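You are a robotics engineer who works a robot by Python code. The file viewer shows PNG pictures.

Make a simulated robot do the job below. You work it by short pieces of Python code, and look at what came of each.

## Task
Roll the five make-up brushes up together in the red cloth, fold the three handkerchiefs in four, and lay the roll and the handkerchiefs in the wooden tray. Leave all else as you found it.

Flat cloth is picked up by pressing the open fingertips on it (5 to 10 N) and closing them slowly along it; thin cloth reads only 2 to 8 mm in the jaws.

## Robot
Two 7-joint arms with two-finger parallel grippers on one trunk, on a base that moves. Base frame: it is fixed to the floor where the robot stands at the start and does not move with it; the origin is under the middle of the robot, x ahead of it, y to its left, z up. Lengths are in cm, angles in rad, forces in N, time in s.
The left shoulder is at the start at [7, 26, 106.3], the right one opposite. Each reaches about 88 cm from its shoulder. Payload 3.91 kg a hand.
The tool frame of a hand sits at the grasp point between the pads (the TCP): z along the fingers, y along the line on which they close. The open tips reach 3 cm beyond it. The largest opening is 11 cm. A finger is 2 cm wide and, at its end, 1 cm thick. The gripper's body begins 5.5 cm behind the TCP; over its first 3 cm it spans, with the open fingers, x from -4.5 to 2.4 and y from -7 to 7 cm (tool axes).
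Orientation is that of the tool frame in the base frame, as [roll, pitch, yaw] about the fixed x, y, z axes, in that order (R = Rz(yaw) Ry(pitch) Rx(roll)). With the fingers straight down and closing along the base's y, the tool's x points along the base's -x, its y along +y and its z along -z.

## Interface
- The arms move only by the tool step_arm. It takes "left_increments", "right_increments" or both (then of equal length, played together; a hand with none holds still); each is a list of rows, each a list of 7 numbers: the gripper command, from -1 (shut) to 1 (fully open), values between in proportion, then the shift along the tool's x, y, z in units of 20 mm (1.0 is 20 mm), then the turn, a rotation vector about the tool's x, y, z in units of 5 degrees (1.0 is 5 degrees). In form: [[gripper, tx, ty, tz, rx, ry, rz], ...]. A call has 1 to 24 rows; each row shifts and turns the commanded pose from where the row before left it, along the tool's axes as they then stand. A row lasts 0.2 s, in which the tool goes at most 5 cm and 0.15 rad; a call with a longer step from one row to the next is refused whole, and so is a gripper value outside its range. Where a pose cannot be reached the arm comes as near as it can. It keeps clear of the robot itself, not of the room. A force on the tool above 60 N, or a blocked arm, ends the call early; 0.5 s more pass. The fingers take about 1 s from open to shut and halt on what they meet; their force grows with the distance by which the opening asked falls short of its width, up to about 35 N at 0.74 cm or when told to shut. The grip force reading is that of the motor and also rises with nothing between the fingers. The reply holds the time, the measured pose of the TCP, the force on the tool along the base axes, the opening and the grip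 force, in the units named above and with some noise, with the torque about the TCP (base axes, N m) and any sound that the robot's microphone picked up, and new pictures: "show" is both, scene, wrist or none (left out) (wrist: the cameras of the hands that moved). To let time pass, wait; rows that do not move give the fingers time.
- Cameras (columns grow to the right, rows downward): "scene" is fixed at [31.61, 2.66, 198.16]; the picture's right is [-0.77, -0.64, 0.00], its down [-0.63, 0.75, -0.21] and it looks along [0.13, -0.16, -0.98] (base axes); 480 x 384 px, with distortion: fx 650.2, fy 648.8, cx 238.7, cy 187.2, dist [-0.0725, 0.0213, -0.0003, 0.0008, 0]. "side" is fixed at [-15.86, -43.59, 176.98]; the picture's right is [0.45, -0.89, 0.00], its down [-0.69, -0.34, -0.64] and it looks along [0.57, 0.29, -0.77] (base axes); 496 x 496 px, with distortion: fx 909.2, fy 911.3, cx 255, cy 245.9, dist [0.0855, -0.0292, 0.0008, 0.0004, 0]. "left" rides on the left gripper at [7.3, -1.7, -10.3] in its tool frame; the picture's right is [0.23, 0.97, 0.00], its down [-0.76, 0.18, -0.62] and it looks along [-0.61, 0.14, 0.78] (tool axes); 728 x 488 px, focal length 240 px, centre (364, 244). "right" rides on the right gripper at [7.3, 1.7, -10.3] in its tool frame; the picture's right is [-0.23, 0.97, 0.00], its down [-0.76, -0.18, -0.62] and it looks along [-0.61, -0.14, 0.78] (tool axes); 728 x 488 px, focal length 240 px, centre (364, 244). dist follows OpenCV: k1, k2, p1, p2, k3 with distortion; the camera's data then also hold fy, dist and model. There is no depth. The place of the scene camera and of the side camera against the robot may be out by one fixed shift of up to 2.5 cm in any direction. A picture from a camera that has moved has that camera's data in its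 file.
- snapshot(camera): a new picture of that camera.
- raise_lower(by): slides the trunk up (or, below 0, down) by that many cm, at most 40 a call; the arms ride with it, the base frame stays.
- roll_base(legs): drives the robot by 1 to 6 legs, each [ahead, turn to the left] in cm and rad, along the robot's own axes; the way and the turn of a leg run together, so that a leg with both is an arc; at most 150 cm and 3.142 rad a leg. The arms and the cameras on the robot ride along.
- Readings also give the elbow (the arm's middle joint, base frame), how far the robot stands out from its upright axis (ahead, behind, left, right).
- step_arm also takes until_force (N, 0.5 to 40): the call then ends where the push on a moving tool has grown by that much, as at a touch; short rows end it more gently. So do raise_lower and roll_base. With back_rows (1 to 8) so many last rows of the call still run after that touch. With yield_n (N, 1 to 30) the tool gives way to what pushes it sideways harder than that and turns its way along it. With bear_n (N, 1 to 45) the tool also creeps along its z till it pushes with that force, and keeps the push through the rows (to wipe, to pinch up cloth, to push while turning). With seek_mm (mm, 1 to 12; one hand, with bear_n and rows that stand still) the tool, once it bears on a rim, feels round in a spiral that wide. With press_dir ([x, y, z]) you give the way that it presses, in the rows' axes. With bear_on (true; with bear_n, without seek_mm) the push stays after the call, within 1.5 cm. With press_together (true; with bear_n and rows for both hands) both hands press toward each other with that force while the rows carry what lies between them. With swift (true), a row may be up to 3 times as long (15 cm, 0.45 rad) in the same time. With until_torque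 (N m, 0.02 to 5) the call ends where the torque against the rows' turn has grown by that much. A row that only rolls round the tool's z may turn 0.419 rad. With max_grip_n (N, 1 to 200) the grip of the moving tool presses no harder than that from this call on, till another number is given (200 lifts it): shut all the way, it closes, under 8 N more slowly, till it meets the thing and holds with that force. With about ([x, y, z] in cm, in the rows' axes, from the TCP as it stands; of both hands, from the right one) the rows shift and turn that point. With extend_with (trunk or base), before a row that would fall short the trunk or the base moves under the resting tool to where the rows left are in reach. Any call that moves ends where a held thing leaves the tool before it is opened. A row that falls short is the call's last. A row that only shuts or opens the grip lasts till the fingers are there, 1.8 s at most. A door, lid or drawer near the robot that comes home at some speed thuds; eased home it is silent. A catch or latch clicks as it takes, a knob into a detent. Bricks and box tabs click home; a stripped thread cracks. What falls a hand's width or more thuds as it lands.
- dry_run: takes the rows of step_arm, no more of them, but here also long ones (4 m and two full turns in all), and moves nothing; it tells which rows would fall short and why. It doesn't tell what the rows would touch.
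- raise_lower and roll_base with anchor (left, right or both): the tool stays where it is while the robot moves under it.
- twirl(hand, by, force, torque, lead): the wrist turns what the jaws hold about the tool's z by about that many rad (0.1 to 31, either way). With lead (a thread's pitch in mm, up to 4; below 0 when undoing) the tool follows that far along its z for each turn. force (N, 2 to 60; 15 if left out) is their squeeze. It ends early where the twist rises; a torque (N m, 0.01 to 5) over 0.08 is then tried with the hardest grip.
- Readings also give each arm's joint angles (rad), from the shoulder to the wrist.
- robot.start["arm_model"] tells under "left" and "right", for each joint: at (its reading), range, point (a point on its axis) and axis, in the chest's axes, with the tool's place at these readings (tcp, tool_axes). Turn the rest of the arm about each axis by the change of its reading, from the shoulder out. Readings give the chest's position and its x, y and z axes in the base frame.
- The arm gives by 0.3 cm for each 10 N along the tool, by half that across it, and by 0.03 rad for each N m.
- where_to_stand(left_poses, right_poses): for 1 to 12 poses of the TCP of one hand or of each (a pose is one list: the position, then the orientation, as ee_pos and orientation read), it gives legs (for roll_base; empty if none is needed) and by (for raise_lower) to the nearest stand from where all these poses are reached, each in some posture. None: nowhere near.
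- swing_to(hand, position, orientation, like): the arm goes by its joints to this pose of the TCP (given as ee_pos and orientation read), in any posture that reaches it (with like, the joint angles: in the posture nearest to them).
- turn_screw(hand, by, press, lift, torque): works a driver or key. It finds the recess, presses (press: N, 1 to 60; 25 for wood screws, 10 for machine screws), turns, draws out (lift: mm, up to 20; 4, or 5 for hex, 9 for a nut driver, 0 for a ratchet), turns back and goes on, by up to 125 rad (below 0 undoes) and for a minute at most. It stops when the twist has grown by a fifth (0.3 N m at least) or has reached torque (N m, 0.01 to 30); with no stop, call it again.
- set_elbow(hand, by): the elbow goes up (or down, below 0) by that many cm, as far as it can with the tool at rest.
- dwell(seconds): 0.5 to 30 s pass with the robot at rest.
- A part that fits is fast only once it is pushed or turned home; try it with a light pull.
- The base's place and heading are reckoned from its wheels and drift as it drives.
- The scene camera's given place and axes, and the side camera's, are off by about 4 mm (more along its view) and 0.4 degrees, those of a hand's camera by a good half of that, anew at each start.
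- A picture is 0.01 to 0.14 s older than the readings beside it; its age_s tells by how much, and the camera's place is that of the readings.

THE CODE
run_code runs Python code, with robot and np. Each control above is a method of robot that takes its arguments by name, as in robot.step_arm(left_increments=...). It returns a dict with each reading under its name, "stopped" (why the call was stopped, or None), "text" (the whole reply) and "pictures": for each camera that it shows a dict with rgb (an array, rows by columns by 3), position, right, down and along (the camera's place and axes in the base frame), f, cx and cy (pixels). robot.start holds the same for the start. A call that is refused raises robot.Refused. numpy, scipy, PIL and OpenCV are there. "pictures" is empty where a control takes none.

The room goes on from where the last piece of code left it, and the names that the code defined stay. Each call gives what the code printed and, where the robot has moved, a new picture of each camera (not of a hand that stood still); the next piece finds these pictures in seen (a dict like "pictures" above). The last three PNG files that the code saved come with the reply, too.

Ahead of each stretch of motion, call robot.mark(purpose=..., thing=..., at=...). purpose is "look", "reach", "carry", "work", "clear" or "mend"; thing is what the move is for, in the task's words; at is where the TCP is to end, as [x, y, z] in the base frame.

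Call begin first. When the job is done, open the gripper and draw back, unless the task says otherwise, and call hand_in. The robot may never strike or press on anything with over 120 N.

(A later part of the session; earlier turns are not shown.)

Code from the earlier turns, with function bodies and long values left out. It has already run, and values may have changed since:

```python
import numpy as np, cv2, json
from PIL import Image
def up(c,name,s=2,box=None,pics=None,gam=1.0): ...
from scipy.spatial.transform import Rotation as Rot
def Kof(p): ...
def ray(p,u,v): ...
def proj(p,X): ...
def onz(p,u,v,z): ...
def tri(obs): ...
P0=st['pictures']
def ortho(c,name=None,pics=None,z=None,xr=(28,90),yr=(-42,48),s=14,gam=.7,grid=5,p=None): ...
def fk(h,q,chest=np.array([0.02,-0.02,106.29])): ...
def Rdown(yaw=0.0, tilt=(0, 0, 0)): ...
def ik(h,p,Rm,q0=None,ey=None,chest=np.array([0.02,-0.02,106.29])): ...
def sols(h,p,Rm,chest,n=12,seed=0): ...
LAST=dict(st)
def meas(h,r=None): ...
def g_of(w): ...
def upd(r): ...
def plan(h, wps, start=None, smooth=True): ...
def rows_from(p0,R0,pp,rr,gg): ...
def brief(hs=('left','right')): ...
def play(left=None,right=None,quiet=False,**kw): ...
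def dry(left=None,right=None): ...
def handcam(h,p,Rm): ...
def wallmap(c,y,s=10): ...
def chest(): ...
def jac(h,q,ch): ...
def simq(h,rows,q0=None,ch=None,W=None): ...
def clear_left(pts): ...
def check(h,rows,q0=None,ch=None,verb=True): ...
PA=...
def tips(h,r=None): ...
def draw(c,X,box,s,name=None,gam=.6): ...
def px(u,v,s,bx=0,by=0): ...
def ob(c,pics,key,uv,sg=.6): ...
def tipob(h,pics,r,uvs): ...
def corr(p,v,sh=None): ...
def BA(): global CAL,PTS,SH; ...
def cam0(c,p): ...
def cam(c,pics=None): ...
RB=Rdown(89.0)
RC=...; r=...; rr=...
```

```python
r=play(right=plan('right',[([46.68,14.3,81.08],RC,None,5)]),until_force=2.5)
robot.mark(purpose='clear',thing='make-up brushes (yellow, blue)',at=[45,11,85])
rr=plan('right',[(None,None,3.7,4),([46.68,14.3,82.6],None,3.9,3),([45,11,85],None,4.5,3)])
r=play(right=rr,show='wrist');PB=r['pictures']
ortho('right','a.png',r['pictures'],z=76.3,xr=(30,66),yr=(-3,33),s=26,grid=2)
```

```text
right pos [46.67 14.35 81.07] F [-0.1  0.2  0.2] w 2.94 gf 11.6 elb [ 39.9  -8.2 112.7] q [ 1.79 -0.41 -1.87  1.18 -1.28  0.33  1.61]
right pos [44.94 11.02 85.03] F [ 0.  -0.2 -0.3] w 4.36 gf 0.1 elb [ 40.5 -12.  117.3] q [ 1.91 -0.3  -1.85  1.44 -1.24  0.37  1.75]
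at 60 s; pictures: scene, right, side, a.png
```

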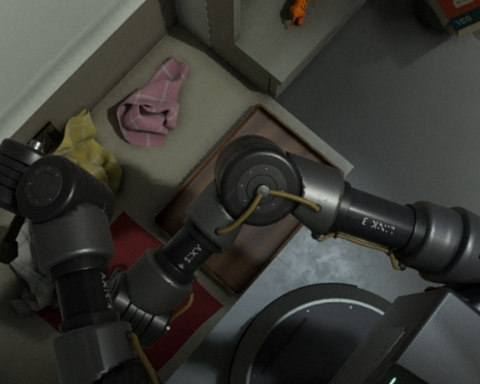

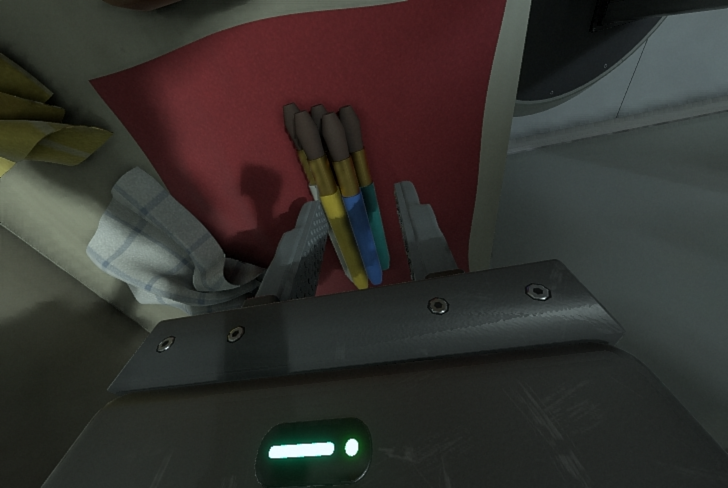

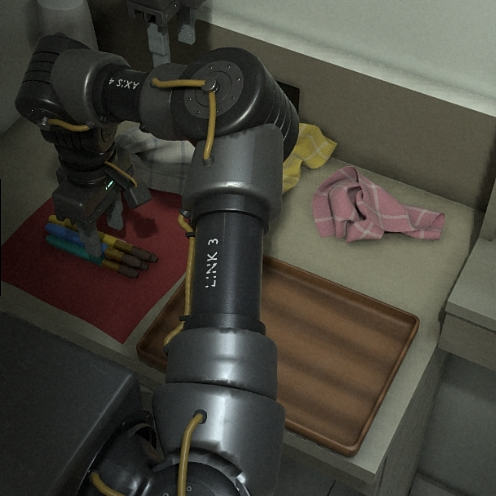

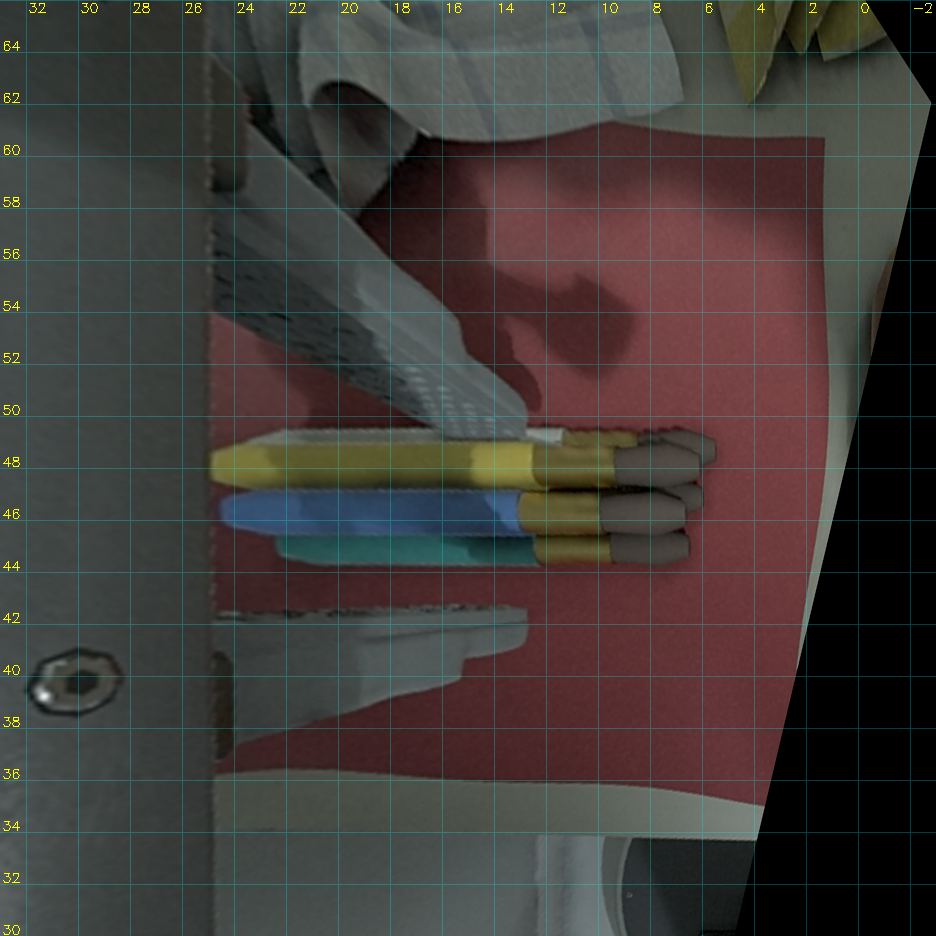

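```python
def Rz(a): return Rot.from_euler('z',a).as_matrix()
def ikb(h,p,Rm,base,q0,ey=None):
    bx,by,th,dz=base;Z=Rz(th);o=np.array([bx,by,0])
    q,e,pts=ik(h,Z.T@(np.array(p,float)-o),Z.T@Rm,q0=q0,ey=ey,chest=np.array([0,0,106.3+dz]))
    return q,e,pts@Z.T+o
ql=[2.2,0.1,-2.4,1.8,-0.8,0.3,1.5];qr=[1.9,-0.1,-1.9,1.5,-1.2,0.3,1.6]
LP=[(36.5,21,79.3),(44,21,87),(52,21,80),(60,21,79.3),(62,21,92)]
RP=[(36.5,6,79.3),(61,6,79.3),(70,-3,80),(69,-17,80)]
for base in[(0,0,0,0),(-6,0,0,0),(-6,-5,0,-8),(0,-8,.2,0),(0,-12,.35,0),(0,-12,.35,-8),(2,-16,.45,0),(2,-16,.45,-8),(0,-8,.35,-8),(2,-20,.5,-8),(0,-14,.25,-8)]:
    s=''
    for p in LP:
        q,e,pts=ikb('left',p,Rdown(-90),base,ql,ey=0);q2,e2,pts2=ikb('left',p,Rdown(-90),base,ql,ey=60)
        s+=f" [{pts[3][0]:.0f},{pts[3][1]:.0f} g{min(clear_left(pts)):.0f}/{min(clear_left(pts2)):.0f} e{e:.1f}]"
    s+=' R:'
    for p in RP:
        q,e,pts=ikb('right',p,Rdown(90),base,qr);s+=f" {e:.1f}"
    print(base,s)
```

```text
(0, 0, 0, 0)  [39,34 g-3/-9 e0.2] [35,35 g-2/-10 e0.1] [40,34 g-6/-7 e0.1] [42,32 g-6/-5 e0.1] [39,30 g-5/-6 e0.1] R: 0.0 0.4 2.0 0.0
(-6, 0, 0, 0)  [33,35 g-1/-10 e0.1] [30,35 g-0/-8 e0.1] [35,32 g-4/-4 e0.1] [38,29 g-3/-4 e0.1] [37,24 g1/-1 e0.2] R: 0.0 3.3 6.2 3.2
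(-6, -5, 0, -8)  [27,36 g-2/-9 e0.2] [25,34 g1/-6 e0.1] [32,31 g-1/-3 e0.1] [36,27 g-1/-2 e0.1] [36,20 g3/2 e0.6] R: 0.0 6.0 7.6 4.1
(0, -8, 0.2, 0)  [31,34 g0/-9 e0.2] [29,32 g1/-6 e0.1] [35,30 g-2/-4 e0.1] [37,26 g-1/-3 e0.1] [36,24 g1/0 e0.1] R: 0.0 0.0 0.4 0.0
(0, -12, 0.35, 0)  [26,32 g3/-7 e0.1] [25,28 g3/-3 e0.1] [31,26 g1/-2 e0.1] [35,14 g8/3 e0.0] [34,17 g3/2 e1.0] R: 0.0 0.0 0.0 0.0
(0, -12, 0.35, -8)  [22,30 g4/-6 e0.1] [22,27 g3/-1 e0.1] [29,25 g2/-1 e0.1] [35,15 g8/4 e0.1] [32,18 g3/3 e2.5] R: 0.0 0.0 0.0 0.0
(2, -16, 0.45, 0)  [24,30 g4/-5 e0.1] [24,26 g3/-0 e0.1] [30,24 g3/-0 e0.1] [35,14 g8/6 e0.1] [33,16 g3/3 e1.8] R: 0.0 0.0 0.0 0.0
(2, -16, 0.45, -8)  [20,28 g6/-4 e0.1] [21,24 g3/1 e0.1] [28,23 g4/1 e0.1] [34,14 g8/7 e0.1] [32,15 g3/3 e3.2] R: 0.0 0.0 0.0 0.0
(0, -8, 0.35, -8)  [23,30 g4/-8 e0.1] [22,28 g3/-3 e0.1] [29,27 g2/-2 e0.1] [35,16 g8/3 e0.3] [32,19 g2/2 e2.2] R: 0.0 0.0 0.0 0.0
(2, -20, 0.5, -8)  [18,26 g8/-1 e0.1] [20,22 g3/3 e0.1] [27,20 g5/4 e0.1] [32,14 g9/9 e1.5] [30,13 g3/3 e4.7] R: 0.0 0.0 0.0 0.0
(0, -14, 0.25, -8)  [23,33 g2/-7 e0.2] [23,29 g3/-2 e0.1] [30,27 g2/-1 e0.1] [35,22 g3/2 e0.1] [35,17 g3/3 e1.2] R: 0.0 0.8 1.8 0.0
at 60 s; pictures: none, as the robot has not moved
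```

```python
a=ortho('left',None,PA,z=0,xr=(-110,60),yr=(-120,60),s=4,grid=20)
b=ortho('right',None,PB,z=0,xr=(-110,60),yr=(-120,60),s=4,grid=20)
Image.fromarray(np.hstack([a,b])).save('a.png')
up('left','b.png',2,pics=PA,gam=.55)
up('right','c.png',2,pics=PA,gam=.55)
```

```text
at 60 s; pictures: a.png, b.png, c.png
```

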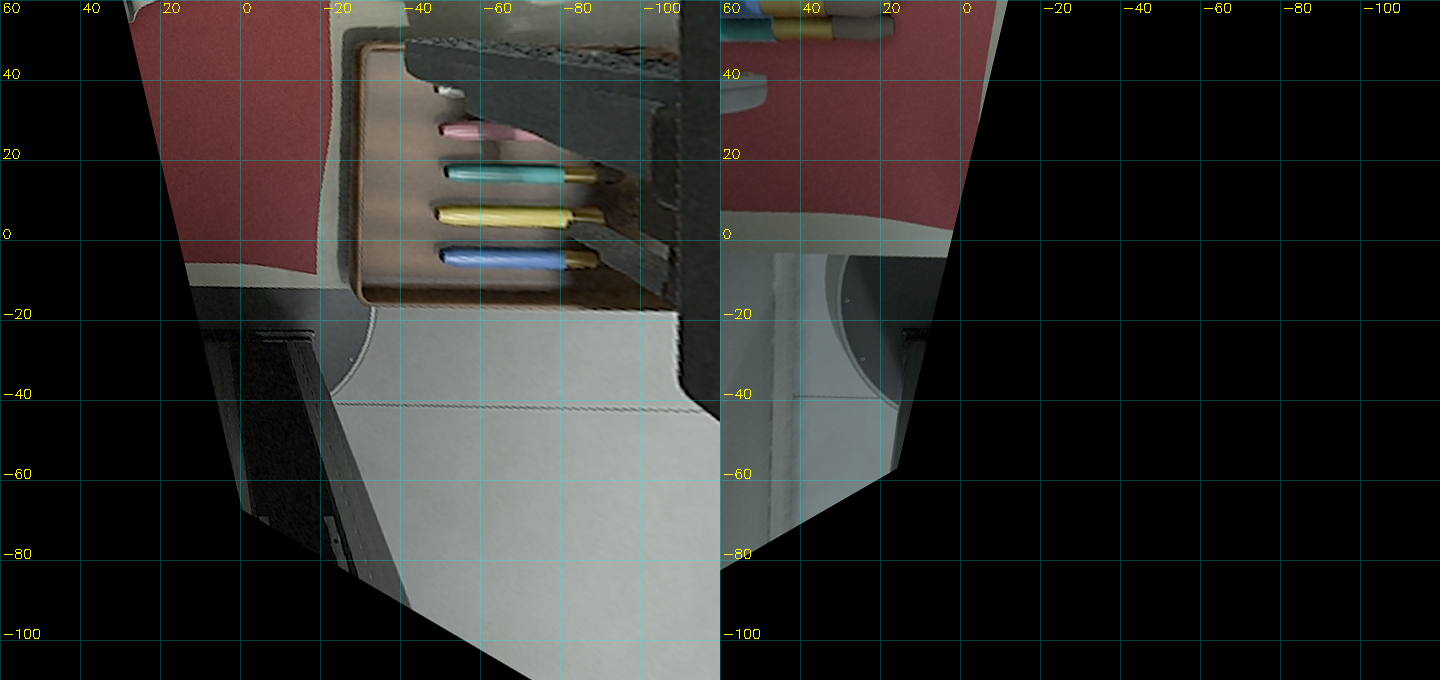

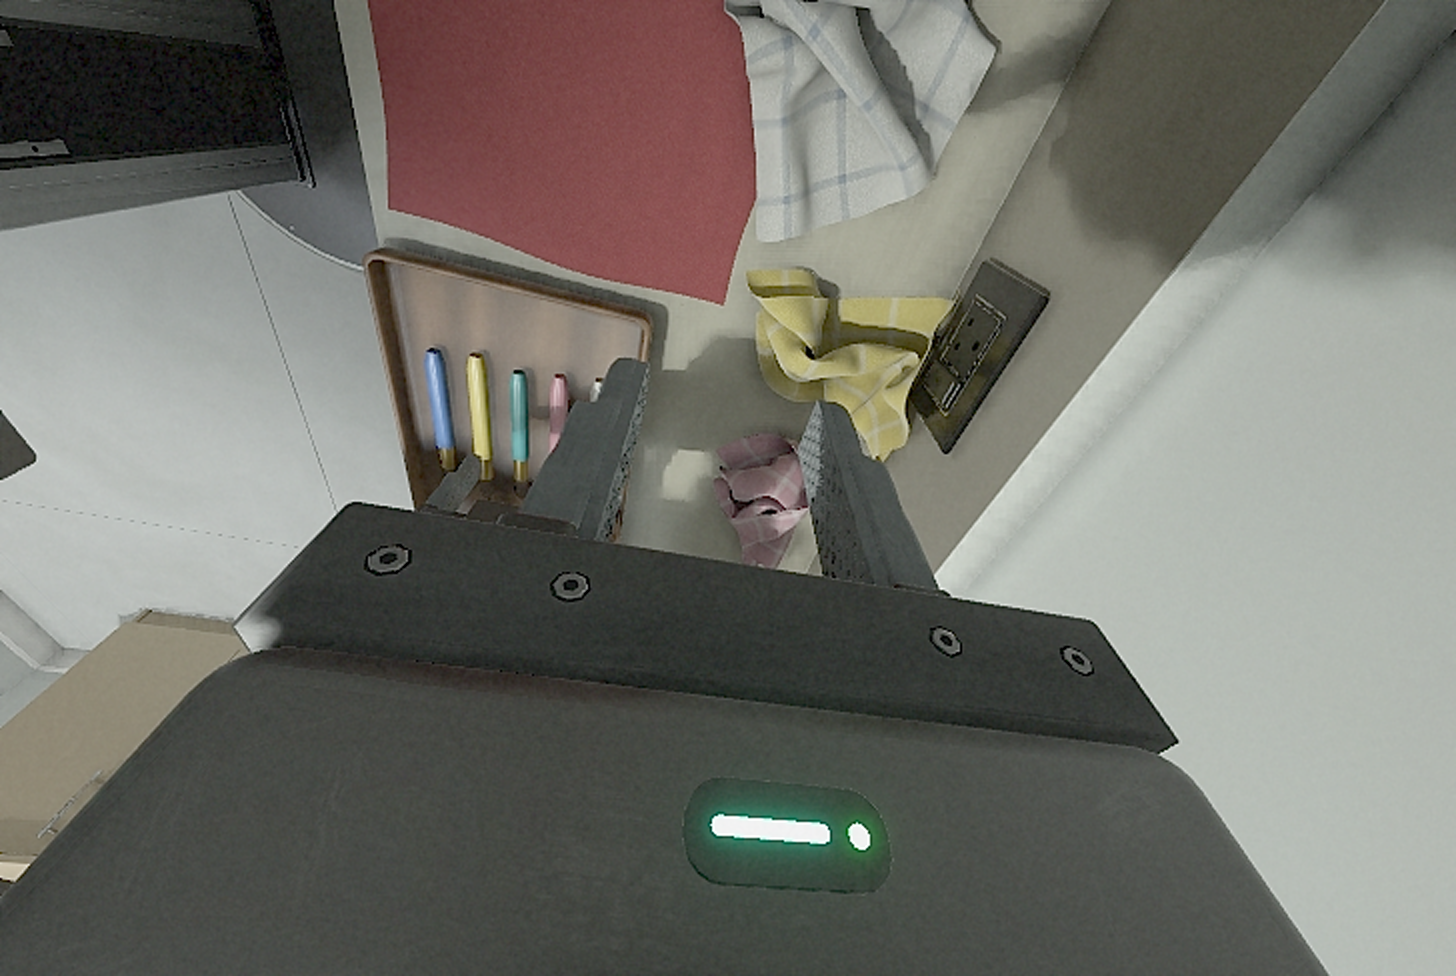

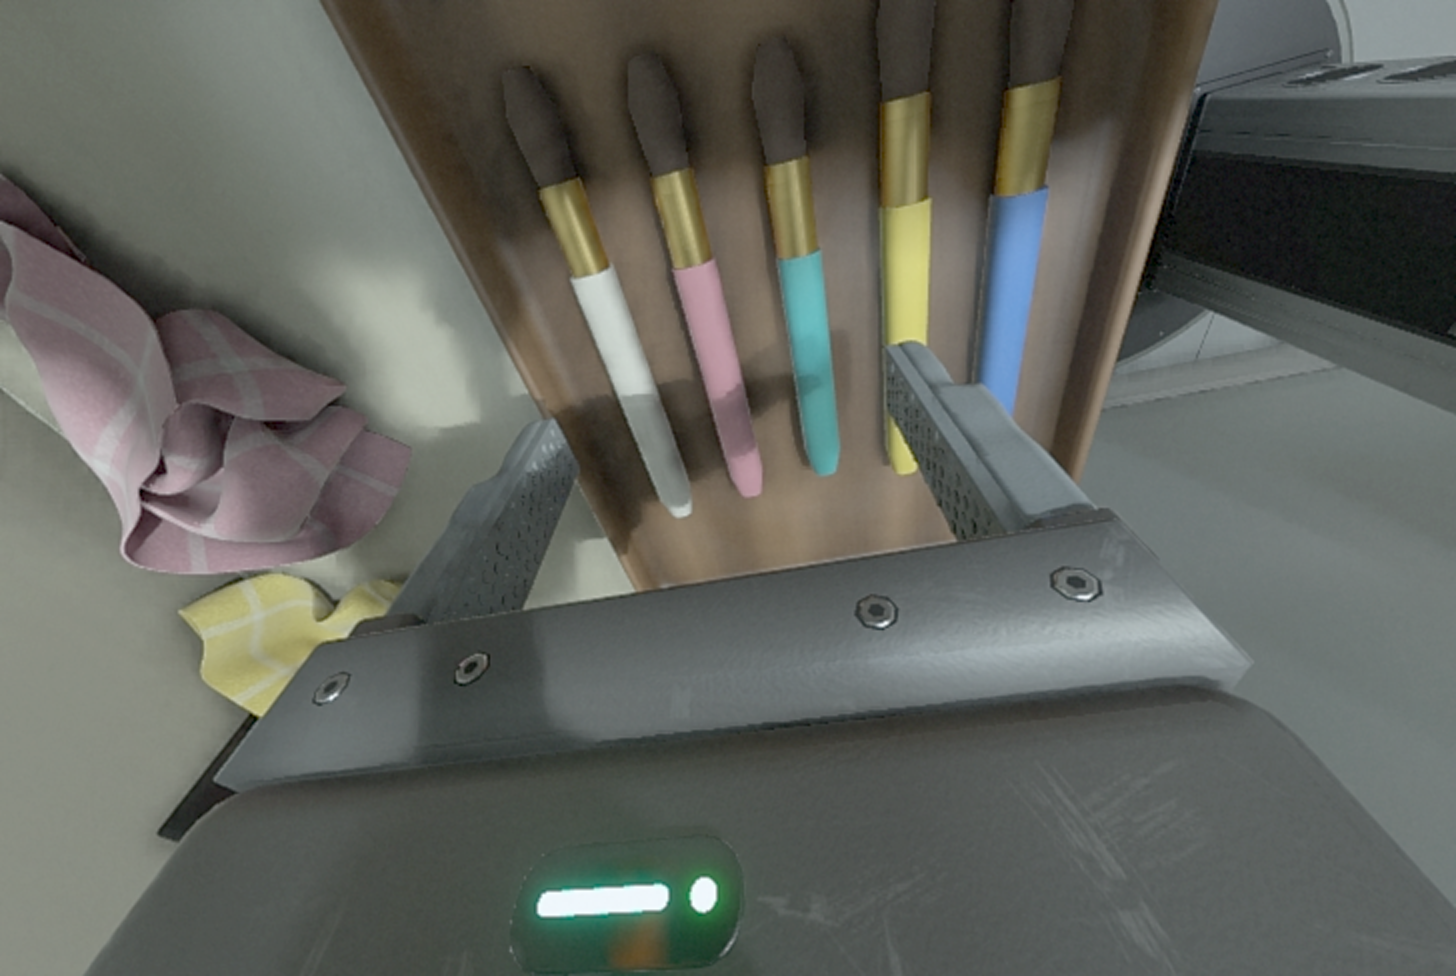

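```python
robot.mark(purpose='reach',thing='near edge of the red cloth',at=[36.5,7,88])
r=play(right=plan('right',[([39,5,89],Rdown(70),4.5,6)]))
r=upd(robot.roll_base(legs=[[-24,0.25],[0,-0.75],[17,0],[11,0.85]]))
print(r['stopped'],r['robot x, y, heading'],r['chest position'],r['chest axes']);brief()
```

```text
right pos [39.01  4.94 88.99] F [-0.1  0.  -0.2] w 4.36 gf 0.1 elb [ 40.6 -18.4 122.2] q [ 2.03 -0.12 -1.76  1.88 -1.19  0.36  2.37]
None [1.68, -11.9, 0.328] [1.72, -11.68, 106.25] [[0.9453, 0.3263, -0.0005], [-0.3263, 0.9453, -0.0002], [0.0004, 0.0004, 1.0]]
left pos [ 56.08  14.51 106.98] F [ 0.6 -0.3 -0.2] w 5.05 gf 0.1 elb [ 27.9  16.7 131.8] q [ 2.4  -0.16 -2.52  1.12 -0.9   1.17  1.29]
right pos [36.96  5.72 88.95] F [-0.1 -0.3 -0.5] w 4.36 gf 0.0 elb [ 46.09 -15.9  122.1 ] q [ 2.03 -0.12 -1.76  1.87 -1.19  0.36  2.37]
at 69 s; pictures: scene, right, left, side
```

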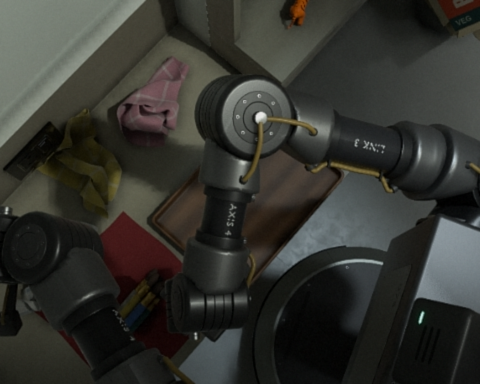

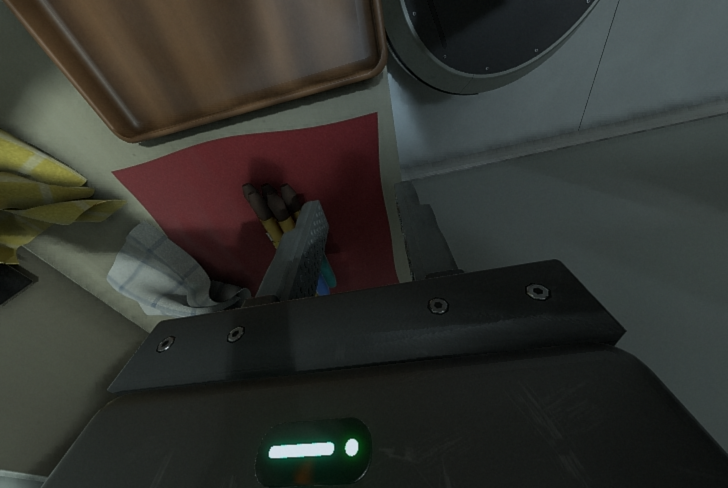

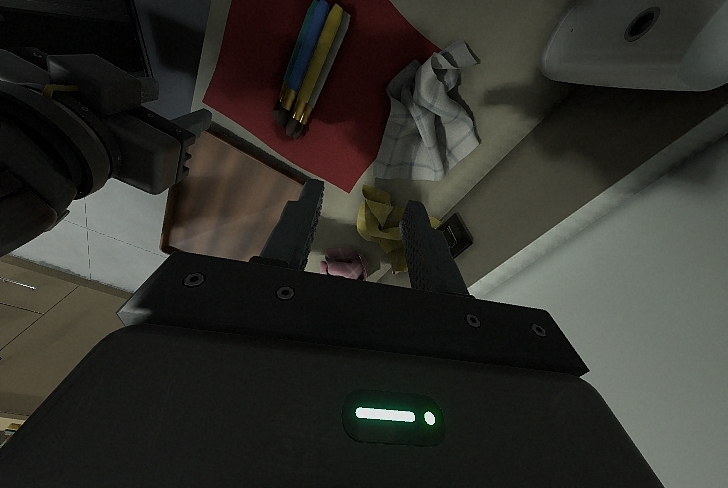

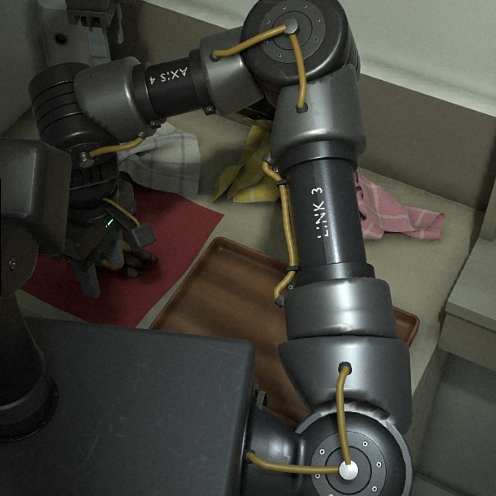

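```python
PD=dict(seen)
ortho('right','a.png',PD,z=76.25,xr=(30,70),yr=(-10,33),s=24,grid=2,gam=.55)
ortho('left','b.png',PD,z=76.25,xr=(30,82),yr=(-10,45),s=20,grid=2,gam=.5)
ortho('side','c.png',P0,z=76.25,xr=(30,70),yr=(-10,33),s=24,grid=2,gam=.55)
```

```text
at 69 s; pictures: a.png, b.png, c.png
```

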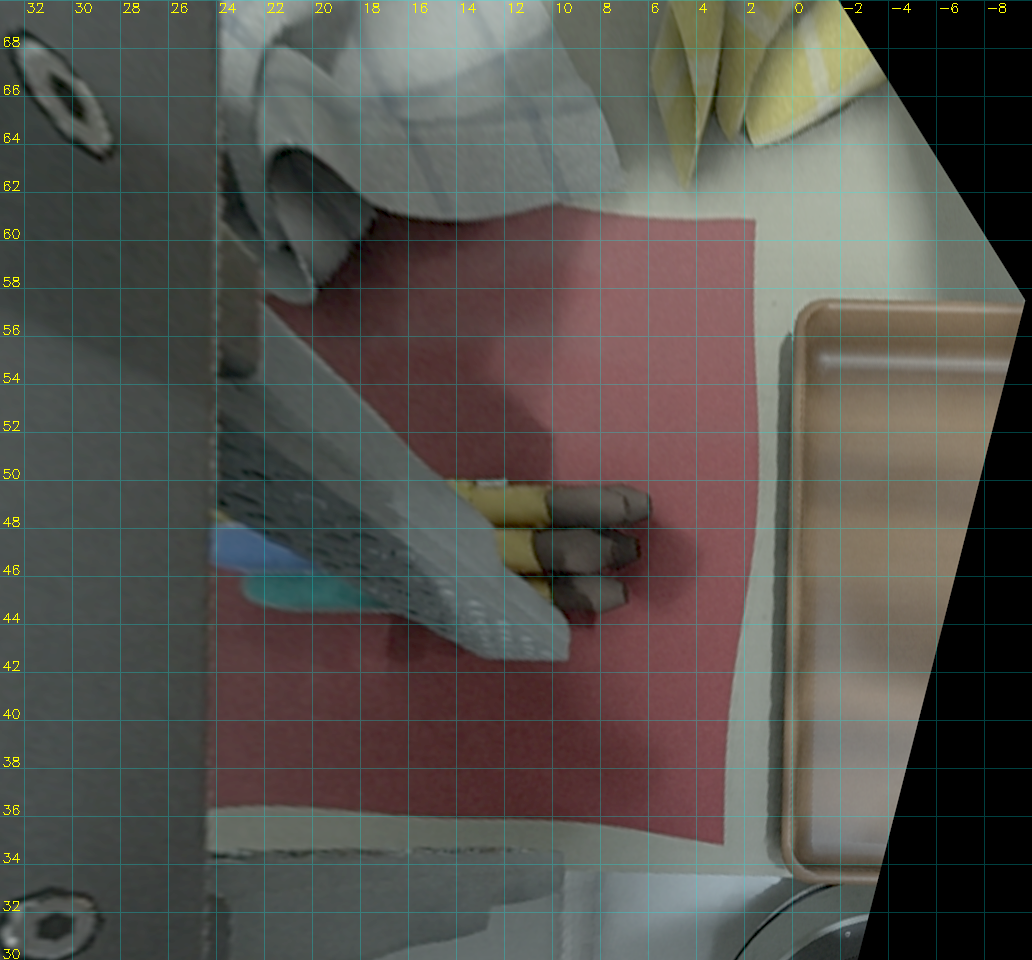

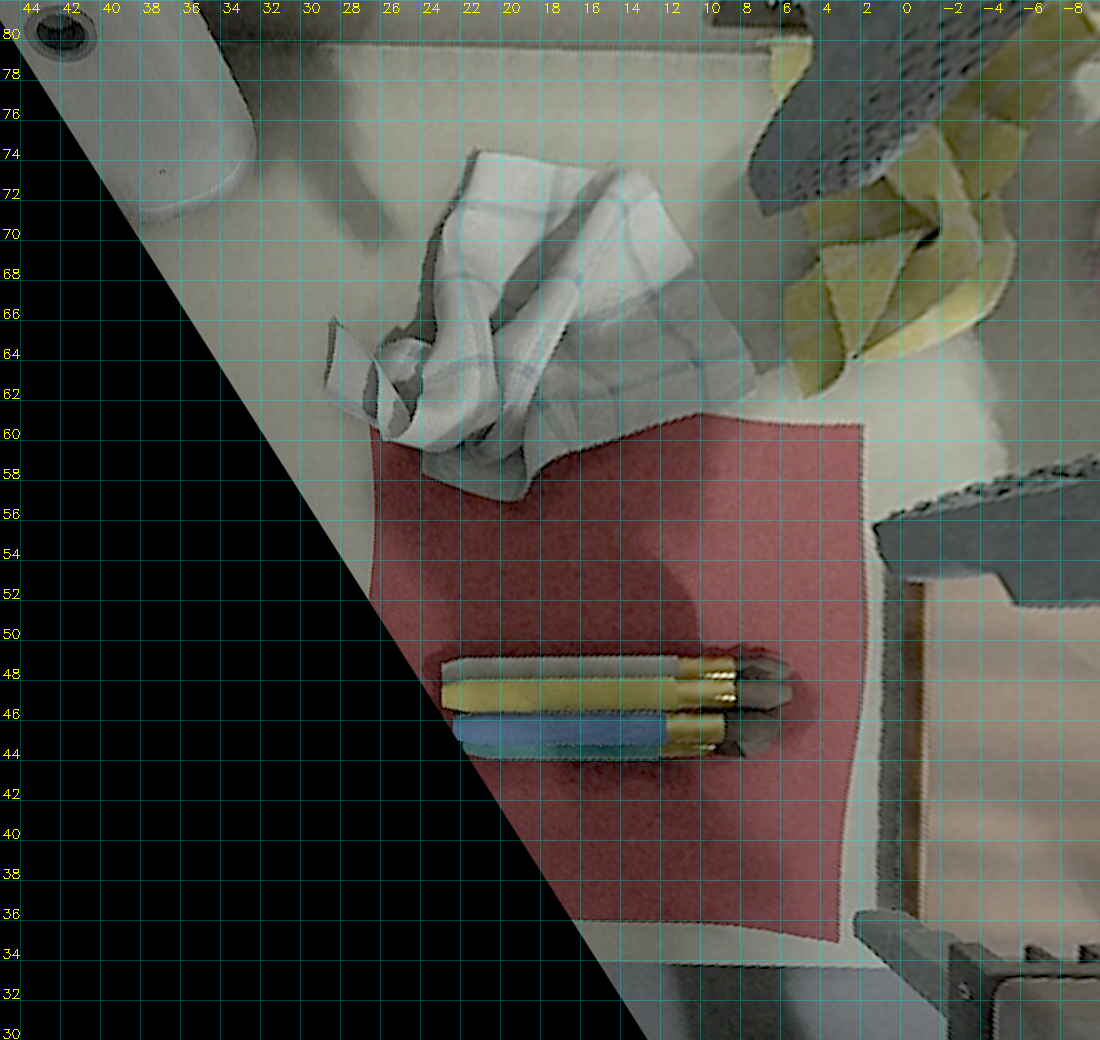

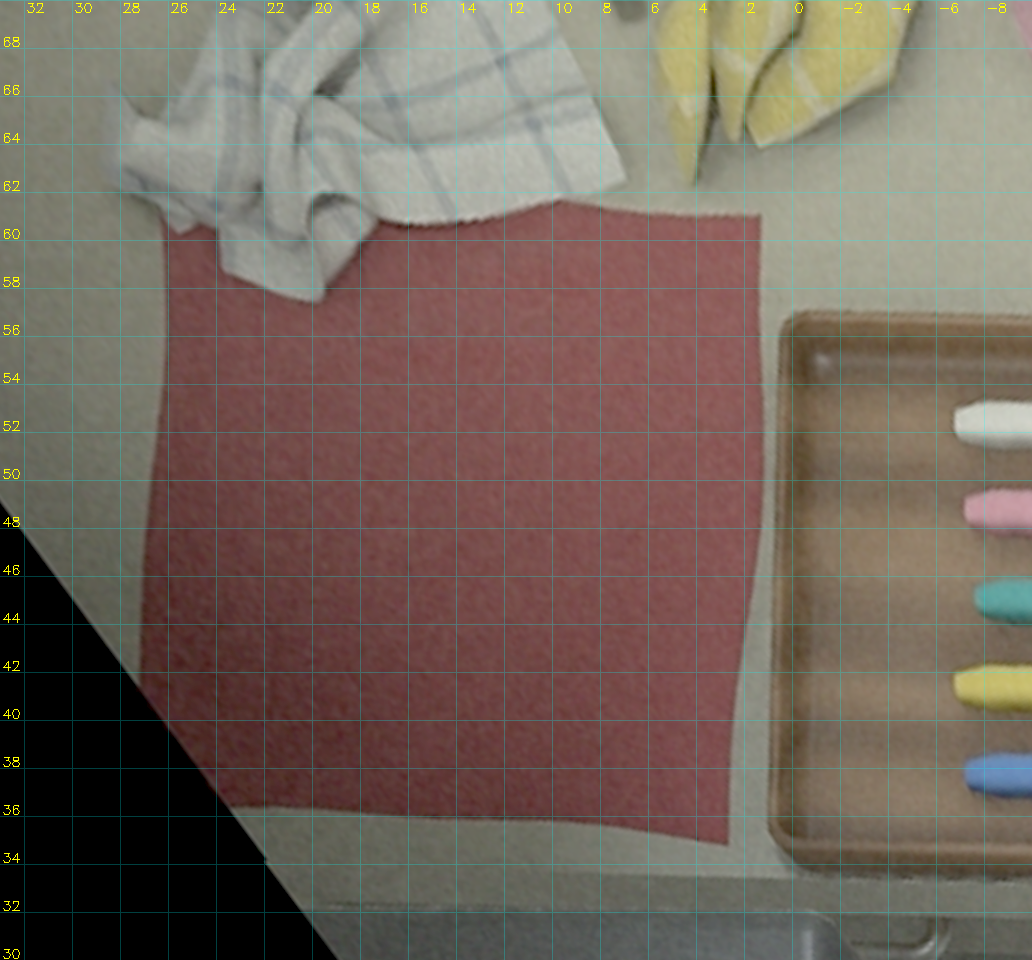

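```python
def CH():
    return np.array(LAST['chest position'],float),np.array(LAST['chest axes'],float).T
def check(h,rows,q0=None,verb=True):
    c,A=CH();o=simq(h,rows,q0,np.zeros(3));o=[(q,pts@A.T+c,e) for q,pts,e in o]
    if verb:
        E=np.array([x[1][3] for x in o])
        s=f"{h}: end elbow {o[-1][1][3]} q {o[-1][0]} err {max(x[2] for x in o):.2f} elbow ymax/xmax {E[:,1].max():.1f}/{E[:,0].max():.1f}"
        if h=='left': s+=' gaps wall/dryer '+str(np.array([clear_left(x[1]) for x in o]).min(0))
        print(s)
    return o
def tcp_of(tip,Rm): return np.array(tip,float)-3*Rm[:,2]
RL=Rdown(-90);RR=Rdown(90)
RLt=Rdown(-90,(0,35,0));RRt=Rdown(90,(0,35,0))
print(RLt[:,2])
yl,yr=21.3,7.3
rl=plan('left',[([44,19,92],RL,3.1,8),([38.3,yl,81],RL,3.1,8),([34,yl,80.5],RL,0,4),(tcp_of([41,yl,80.3],RLt),RLt,0,8),(tcp_of([48,yl,82],RLt),RLt,0,4)])
rr=plan('right',[([37.6,yr,81],RR,3.1,16),([33.3,yr,80.5],RR,0,4),(tcp_of([41,yr,80.3],RRt),RRt,0,8),(tcp_of([48,yr,82],RRt),RRt,0,4)])
for n in(16,20,28,32): check('left',rl[:n])
for n in(16,20,28,32): check('right',rr[:n])
dry(rl,rr)
```

```text
[-0.57  0.   -0.82]
left: end elbow [ 27.31  33.76 124.73] q [ 2.16  0.28 -2.48  2.11 -0.69  0.17  1.31] err 0.00 elbow ymax/xmax 33.8/27.6 gaps wall/dryer [0.74 2.8 ]
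left: end elbow [ 26.39  34.9  124.88] q [ 2.17  0.31 -2.49  2.26 -0.69  0.06  1.37] err 0.00 elbow ymax/xmax 34.9/27.6 gaps wall/dryer [-0.4  2.8]
left: end elbow [ 34.8   23.93 118.16] q [ 1.96 -0.04 -2.54  1.36 -1.16  1.07  0.75] err 0.00 elbow ymax/xmax 34.9/34.8 gaps wall/dryer [-0.4  1. ]
left: end elbow [ 36.12  20.5  116.05] q [ 1.91 -0.14 -2.57  1.13 -1.36  1.16  0.52] err 4.16 elbow ymax/xmax 34.9/36.1 gaps wall/dryer [-0.4  1. ]
right: end elbow [ 46.71 -12.91 116.43] q [ 1.88 -0.19 -1.89  1.78 -1.14  0.22  2.31] err 0.00 elbow ymax/xmax -12.9/46.7
right: end elbow [ 45.48 -11.07 116.  ] q [ 1.87 -0.25 -1.85  1.86 -1.15  0.18  2.44] err 0.00 elbow ymax/xmax -11.1/46.7
right: end elbow [ 49.98 -16.59 112.48] q [ 1.77 -0.07 -1.97  1.32 -1.07  0.89  1.82] err 0.00 elbow ymax/xmax -11.1/50.1
right: end elbow [ 47.8  -13.48 114.04] q [ 1.84 -0.18 -2.24  1.01 -1.04  1.2   1.61] err 0.00 elbow ymax/xmax -11.1/50.1
dry: every row is in reach
at 69 s; pictures: scene, side
```

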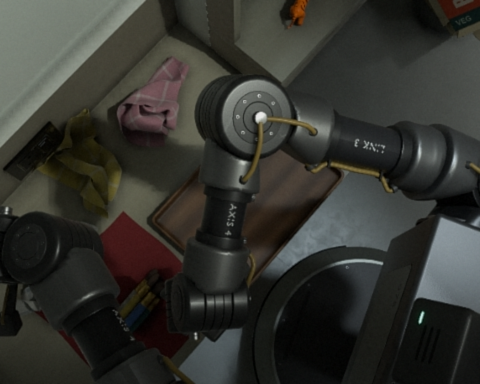

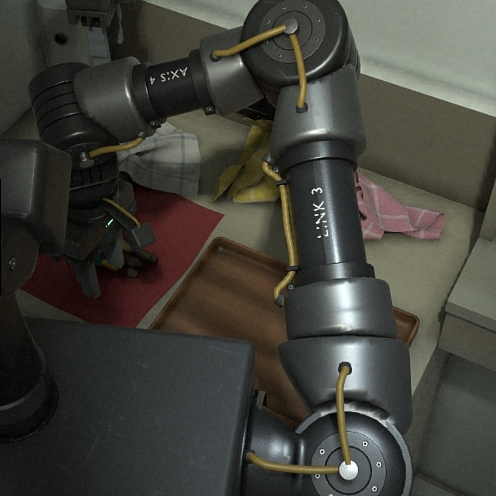

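```python
def check(h,rows,q0=None,verb=True,dz=0):
    c,A=CH();c=c+[0,0,dz];o=simq(h,rows,q0,np.zeros(3));o=[(q,pts@A.T+c,e) for q,pts,e in o]
    if verb:
        E=np.array([x[1][3] for x in o])
        s=f"{h}: end elbow {o[-1][1][3]} q {o[-1][0]} err {max(x[2] for x in o):.2f} elbow ymax/xmax {E[:,1].max():.1f}/{E[:,0].max():.1f}"
        if h=='left': s+=' gaps wall/dryer '+str(np.array([clear_left(x[1]) for x in o]).min(0))
        print(s)
    return o
for dz in(-7.5,):
  for yl,ln in((20.5,0),(20.5,3),(20,3)):
    p0,R0=meas('left');s0=(p0+[0,0,dz],R0)
    A1=Rdown(-90,(ln,0,0));A2=Rdown(-90,(10,0,0));A3=Rot.from_euler('y',30,degrees=True).as_matrix()@A2
    rl=plan('left',[([44,19,89],A1,3.1,8),(tcp_of([38.3,yl,78],A1),A1,3.1,8),(tcp_of([34,yl,77.5],A2),A2,0,4),(tcp_of([41,yl,80.3],A3),A3,0,8),(tcp_of([47,yl,82],A3),A3,0,4)],start=s0)
    print(dz,yl,ln)
    for n in(16,20,28,32): check('left',rl[:n],dz=dz)
```

```text
-7.5 20.5 0
left: end elbow [ 23.54  32.94 122.5 ] q [ 2.33  0.29 -2.42  2.13 -0.73  0.35  1.34] err 0.00 elbow ymax/xmax 32.9/27.6 gaps wall/dryer [1.56 4.64]
left: end elbow [ 24.54  28.73 124.2 ] q [ 2.37  0.18 -2.4   2.3  -0.8   0.24  1.52] err 0.00 elbow ymax/xmax 32.9/27.6 gaps wall/dryer [1.56 4.64]
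left: end elbow [ 32.18  20.1  117.99] q [ 2.18 -0.11 -2.53  1.51 -1.15  1.05  0.82] err 0.00 elbow ymax/xmax 32.9/32.2 gaps wall/dryer [1.56 4.64]
left: end elbow [ 34.21  17.21 114.71] q [ 2.09 -0.2  -2.56  1.22 -1.42  1.12  0.51] err 2.46 elbow ymax/xmax 32.9/34.2 gaps wall/dryer [1.56 4.64]
-7.5 20.5 3
left: end elbow [ 24.16  31.33 123.02] q [ 2.34  0.25 -2.43  2.14 -0.75  0.34  1.37] err 0.00 elbow ymax/xmax 31.3/27.6 gaps wall/dryer [3.17 5.62]
left: end elbow [ 24.51  28.57 124.3 ] q [ 2.38  0.18 -2.41  2.3  -0.79  0.24  1.52] err 0.00 elbow ymax/xmax 31.3/27.6 gaps wall/dryer [3.17 5.62]
left: end elbow [ 32.15  20.01 118.06] q [ 2.18 -0.11 -2.54  1.52 -1.14  1.05  0.83] err 0.00 elbow ymax/xmax 31.3/32.2 gaps wall/dryer [3.17 5.62]
left: end elbow [ 34.17  17.14 114.8 ] q [ 2.09 -0.21 -2.57  1.23 -1.41  1.12  0.52] err 2.45 elbow ymax/xmax 31.3/34.2 gaps wall/dryer [3.17 5.62]
-7.5 20 3
left: end elbow [ 24.34  31.   123.05] q [ 2.34  0.24 -2.42  2.14 -0.74  0.34  1.38] err 0.00 elbow ymax/xmax 31.0/27.6 gaps wall/dryer [3.5  5.62]
left: end elbow [ 24.7   28.18 124.33] q [ 2.38  0.16 -2.4   2.31 -0.79  0.24  1.54] err 0.00 elbow ymax/xmax 31.0/27.6 gaps wall/dryer [3.5  5.62]
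left: end elbow [ 32.11  19.57 118.23] q [ 2.19 -0.12 -2.54  1.52 -1.12  1.06  0.85] err 0.00 elbow ymax/xmax 31.0/32.1 gaps wall/dryer [3.5  5.62]
left: end elbow [ 34.11  16.76 114.98] q [ 2.1  -0.22 -2.57  1.23 -1.39  1.14  0.54] err 2.47 elbow ymax/xmax 31.0/34.1 gaps wall/dryer [3.5  5.62]
at 69 s; pictures: none, as the robot has not moved
```

```python
robot.mark(purpose='reach',thing='near edge of the red cloth',at=[37.7,7,79.3])
r=upd(robot.raise_lower(by=-7.5));print(r['stopped'])
yl,yr=20.5,7.0
AL=Rdown(-90,(3,0,0));AR=Rdown(90,(3,0,0))
rl=plan('left',[([44,19.3,89],AL,3.2,7),(tcp_of([38.43,yl,77.6],AL),AL,3.2,7)])
rr=plan('right',[(tcp_of([37.67,yr,77.6],AR),AR,3.2,8)])
check('left',rl);check('right',rr)
if 'every row' in dry(rl,rr):
    r=play(rl,rr,show='wrist');PE=r['pictures']
    a=ortho('right',None,PE,z=76.25,xr=(31,52),yr=(0,16),s=36,grid=1,gam=.5)
    b=ortho('left',None,PE,z=76.25,xr=(31,52),yr=(13,30),s=36,grid=1,gam=.5)
    Image.fromarray(np.hstack([b,a])).save('a.png')
```

```text
None
left: end elbow [ 24.43  31.11 122.81] q [ 2.33  0.24 -2.43  2.13 -0.74  0.33  1.37] err 0.00 elbow ymax/xmax 31.1/27.4 gaps wall/dryer [3.39 5.42]
right: end elbow [ 46.54 -15.89 113.78] q [ 2.   -0.12 -1.78  1.85 -1.16  0.3   2.33] err 0.00 elbow ymax/xmax -15.8/46.5
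dry: every row is in reach
left pos [38.34 19.91 80.86] F [ 0.5  0.  -0.1] w 3.14 gf 0.1 elb [ 25.1  35.2 118.8] q [ 2.2   0.35 -2.19  2.12 -1.01  0.3   1.33]
right pos [37.68  6.85 80.56] F [ 0.  -0.1 -0.5] w 3.33 gf 0.1 elb [ 46.5 -15.6 113.5] q [ 2.   -0.12 -1.78  1.84 -1.16  0.3   2.32]
at 74 s; hardest press of base, trunk or arm so far: 31 N; pictures: scene, right, left, side, a.png
```

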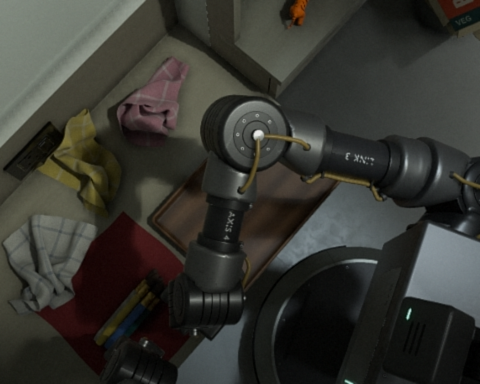

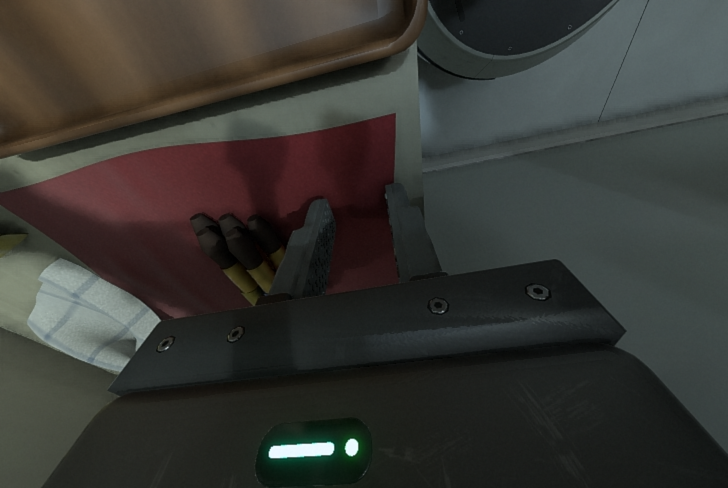

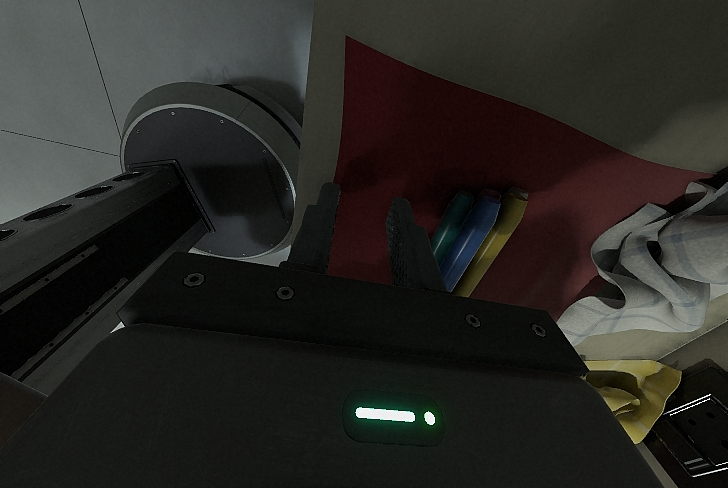

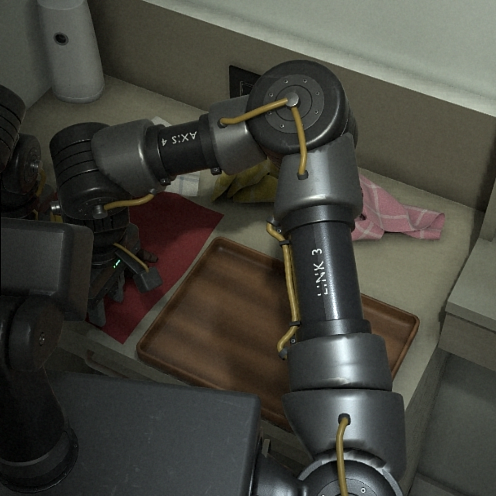

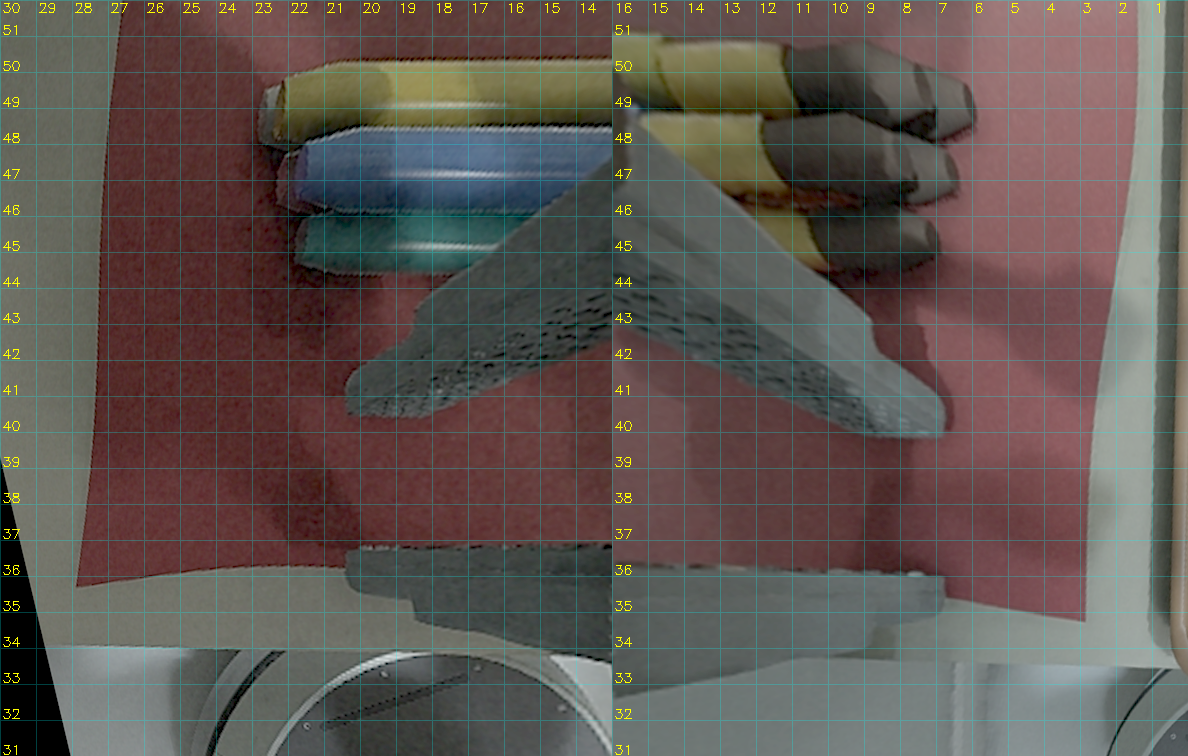

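```python
robot.mark(purpose='mend',thing='left elbow off the wall',at=list(map(float,LAST['left_ee_pos'])))
r=upd(robot.set_elbow(hand='left',by=5));print(r['text']);brief()
```

```text
clock: 75.8
left_ee_pos: [38.43, 20.37, 80.51]
left_orientation: [-3.14, -0.054, 1.571]
left_force: [0.1, -0.3, -0.3]
left_wrist_torque: [0.04, 0.01, 0.0]
left_width: 3.14
left_finger_force: 0.1
left_joint angles: [2.248, 0.319, -2.279, 2.126, -0.916, 0.312, 1.34]
left_elbow: [24.9, 34.0, 120.2]
left hand out of reach, approached as far as the arm can: row 1
right_ee_pos: [37.82, 7.29, 80.41]
right_orientation: [-3.142, 0.056, -1.567]
right_force: [0.1, -0.3, -0.3]
right_wrist_torque: [0.04, 0.01, 0.0]
right_width: 3.33
right_finger_force: 0.0
right_joint angles: [1.997, -0.124, -1.78, 1.834, -1.161, 0.302, 2.321]
right_elbow: [46.5, -15.6, 113.5]
the left forearm leant on something, up to 41 N
trunk travel left (down, up): [-49.7, 44.3]
robot x, y, heading: [1.69, -11.9, 0.33]
stands out: [51.0, 28.0, 43.0, 32.0]
chest position: [1.69, -11.73, 98.74]
chest axes: [[0.9451, 0.3266, 0.0001], [-0.3266, 0.9451, 0.0002], [-0.0001, -0.0003, 1.0]]
hardest press of base, trunk or arm so far: 36 N
stops so far: 1
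stopped (left hand): the arm was blocked; the commanded pose is now the measured one
left pos [38.43 20.37 80.51] F [ 0.1 -0.3 -0.3] w 3.14 gf 0.1 elb [ 24.9  34.  120.2] q [ 2.25  0.32 -2.28  2.13 -0.92  0.31  1.34]
right pos [37.82  7.29 80.41] F [ 0.1 -0.3 -0.3] w 3.33 gf 0.0 elb [ 46.5 -15.6 113.5] q [ 2.   -0.12 -1.78  1.83 -1.16  0.3   2.32]
at 76 s; hardest press of base, trunk or arm so far: 36 N; pictures: scene, right, left, side
```

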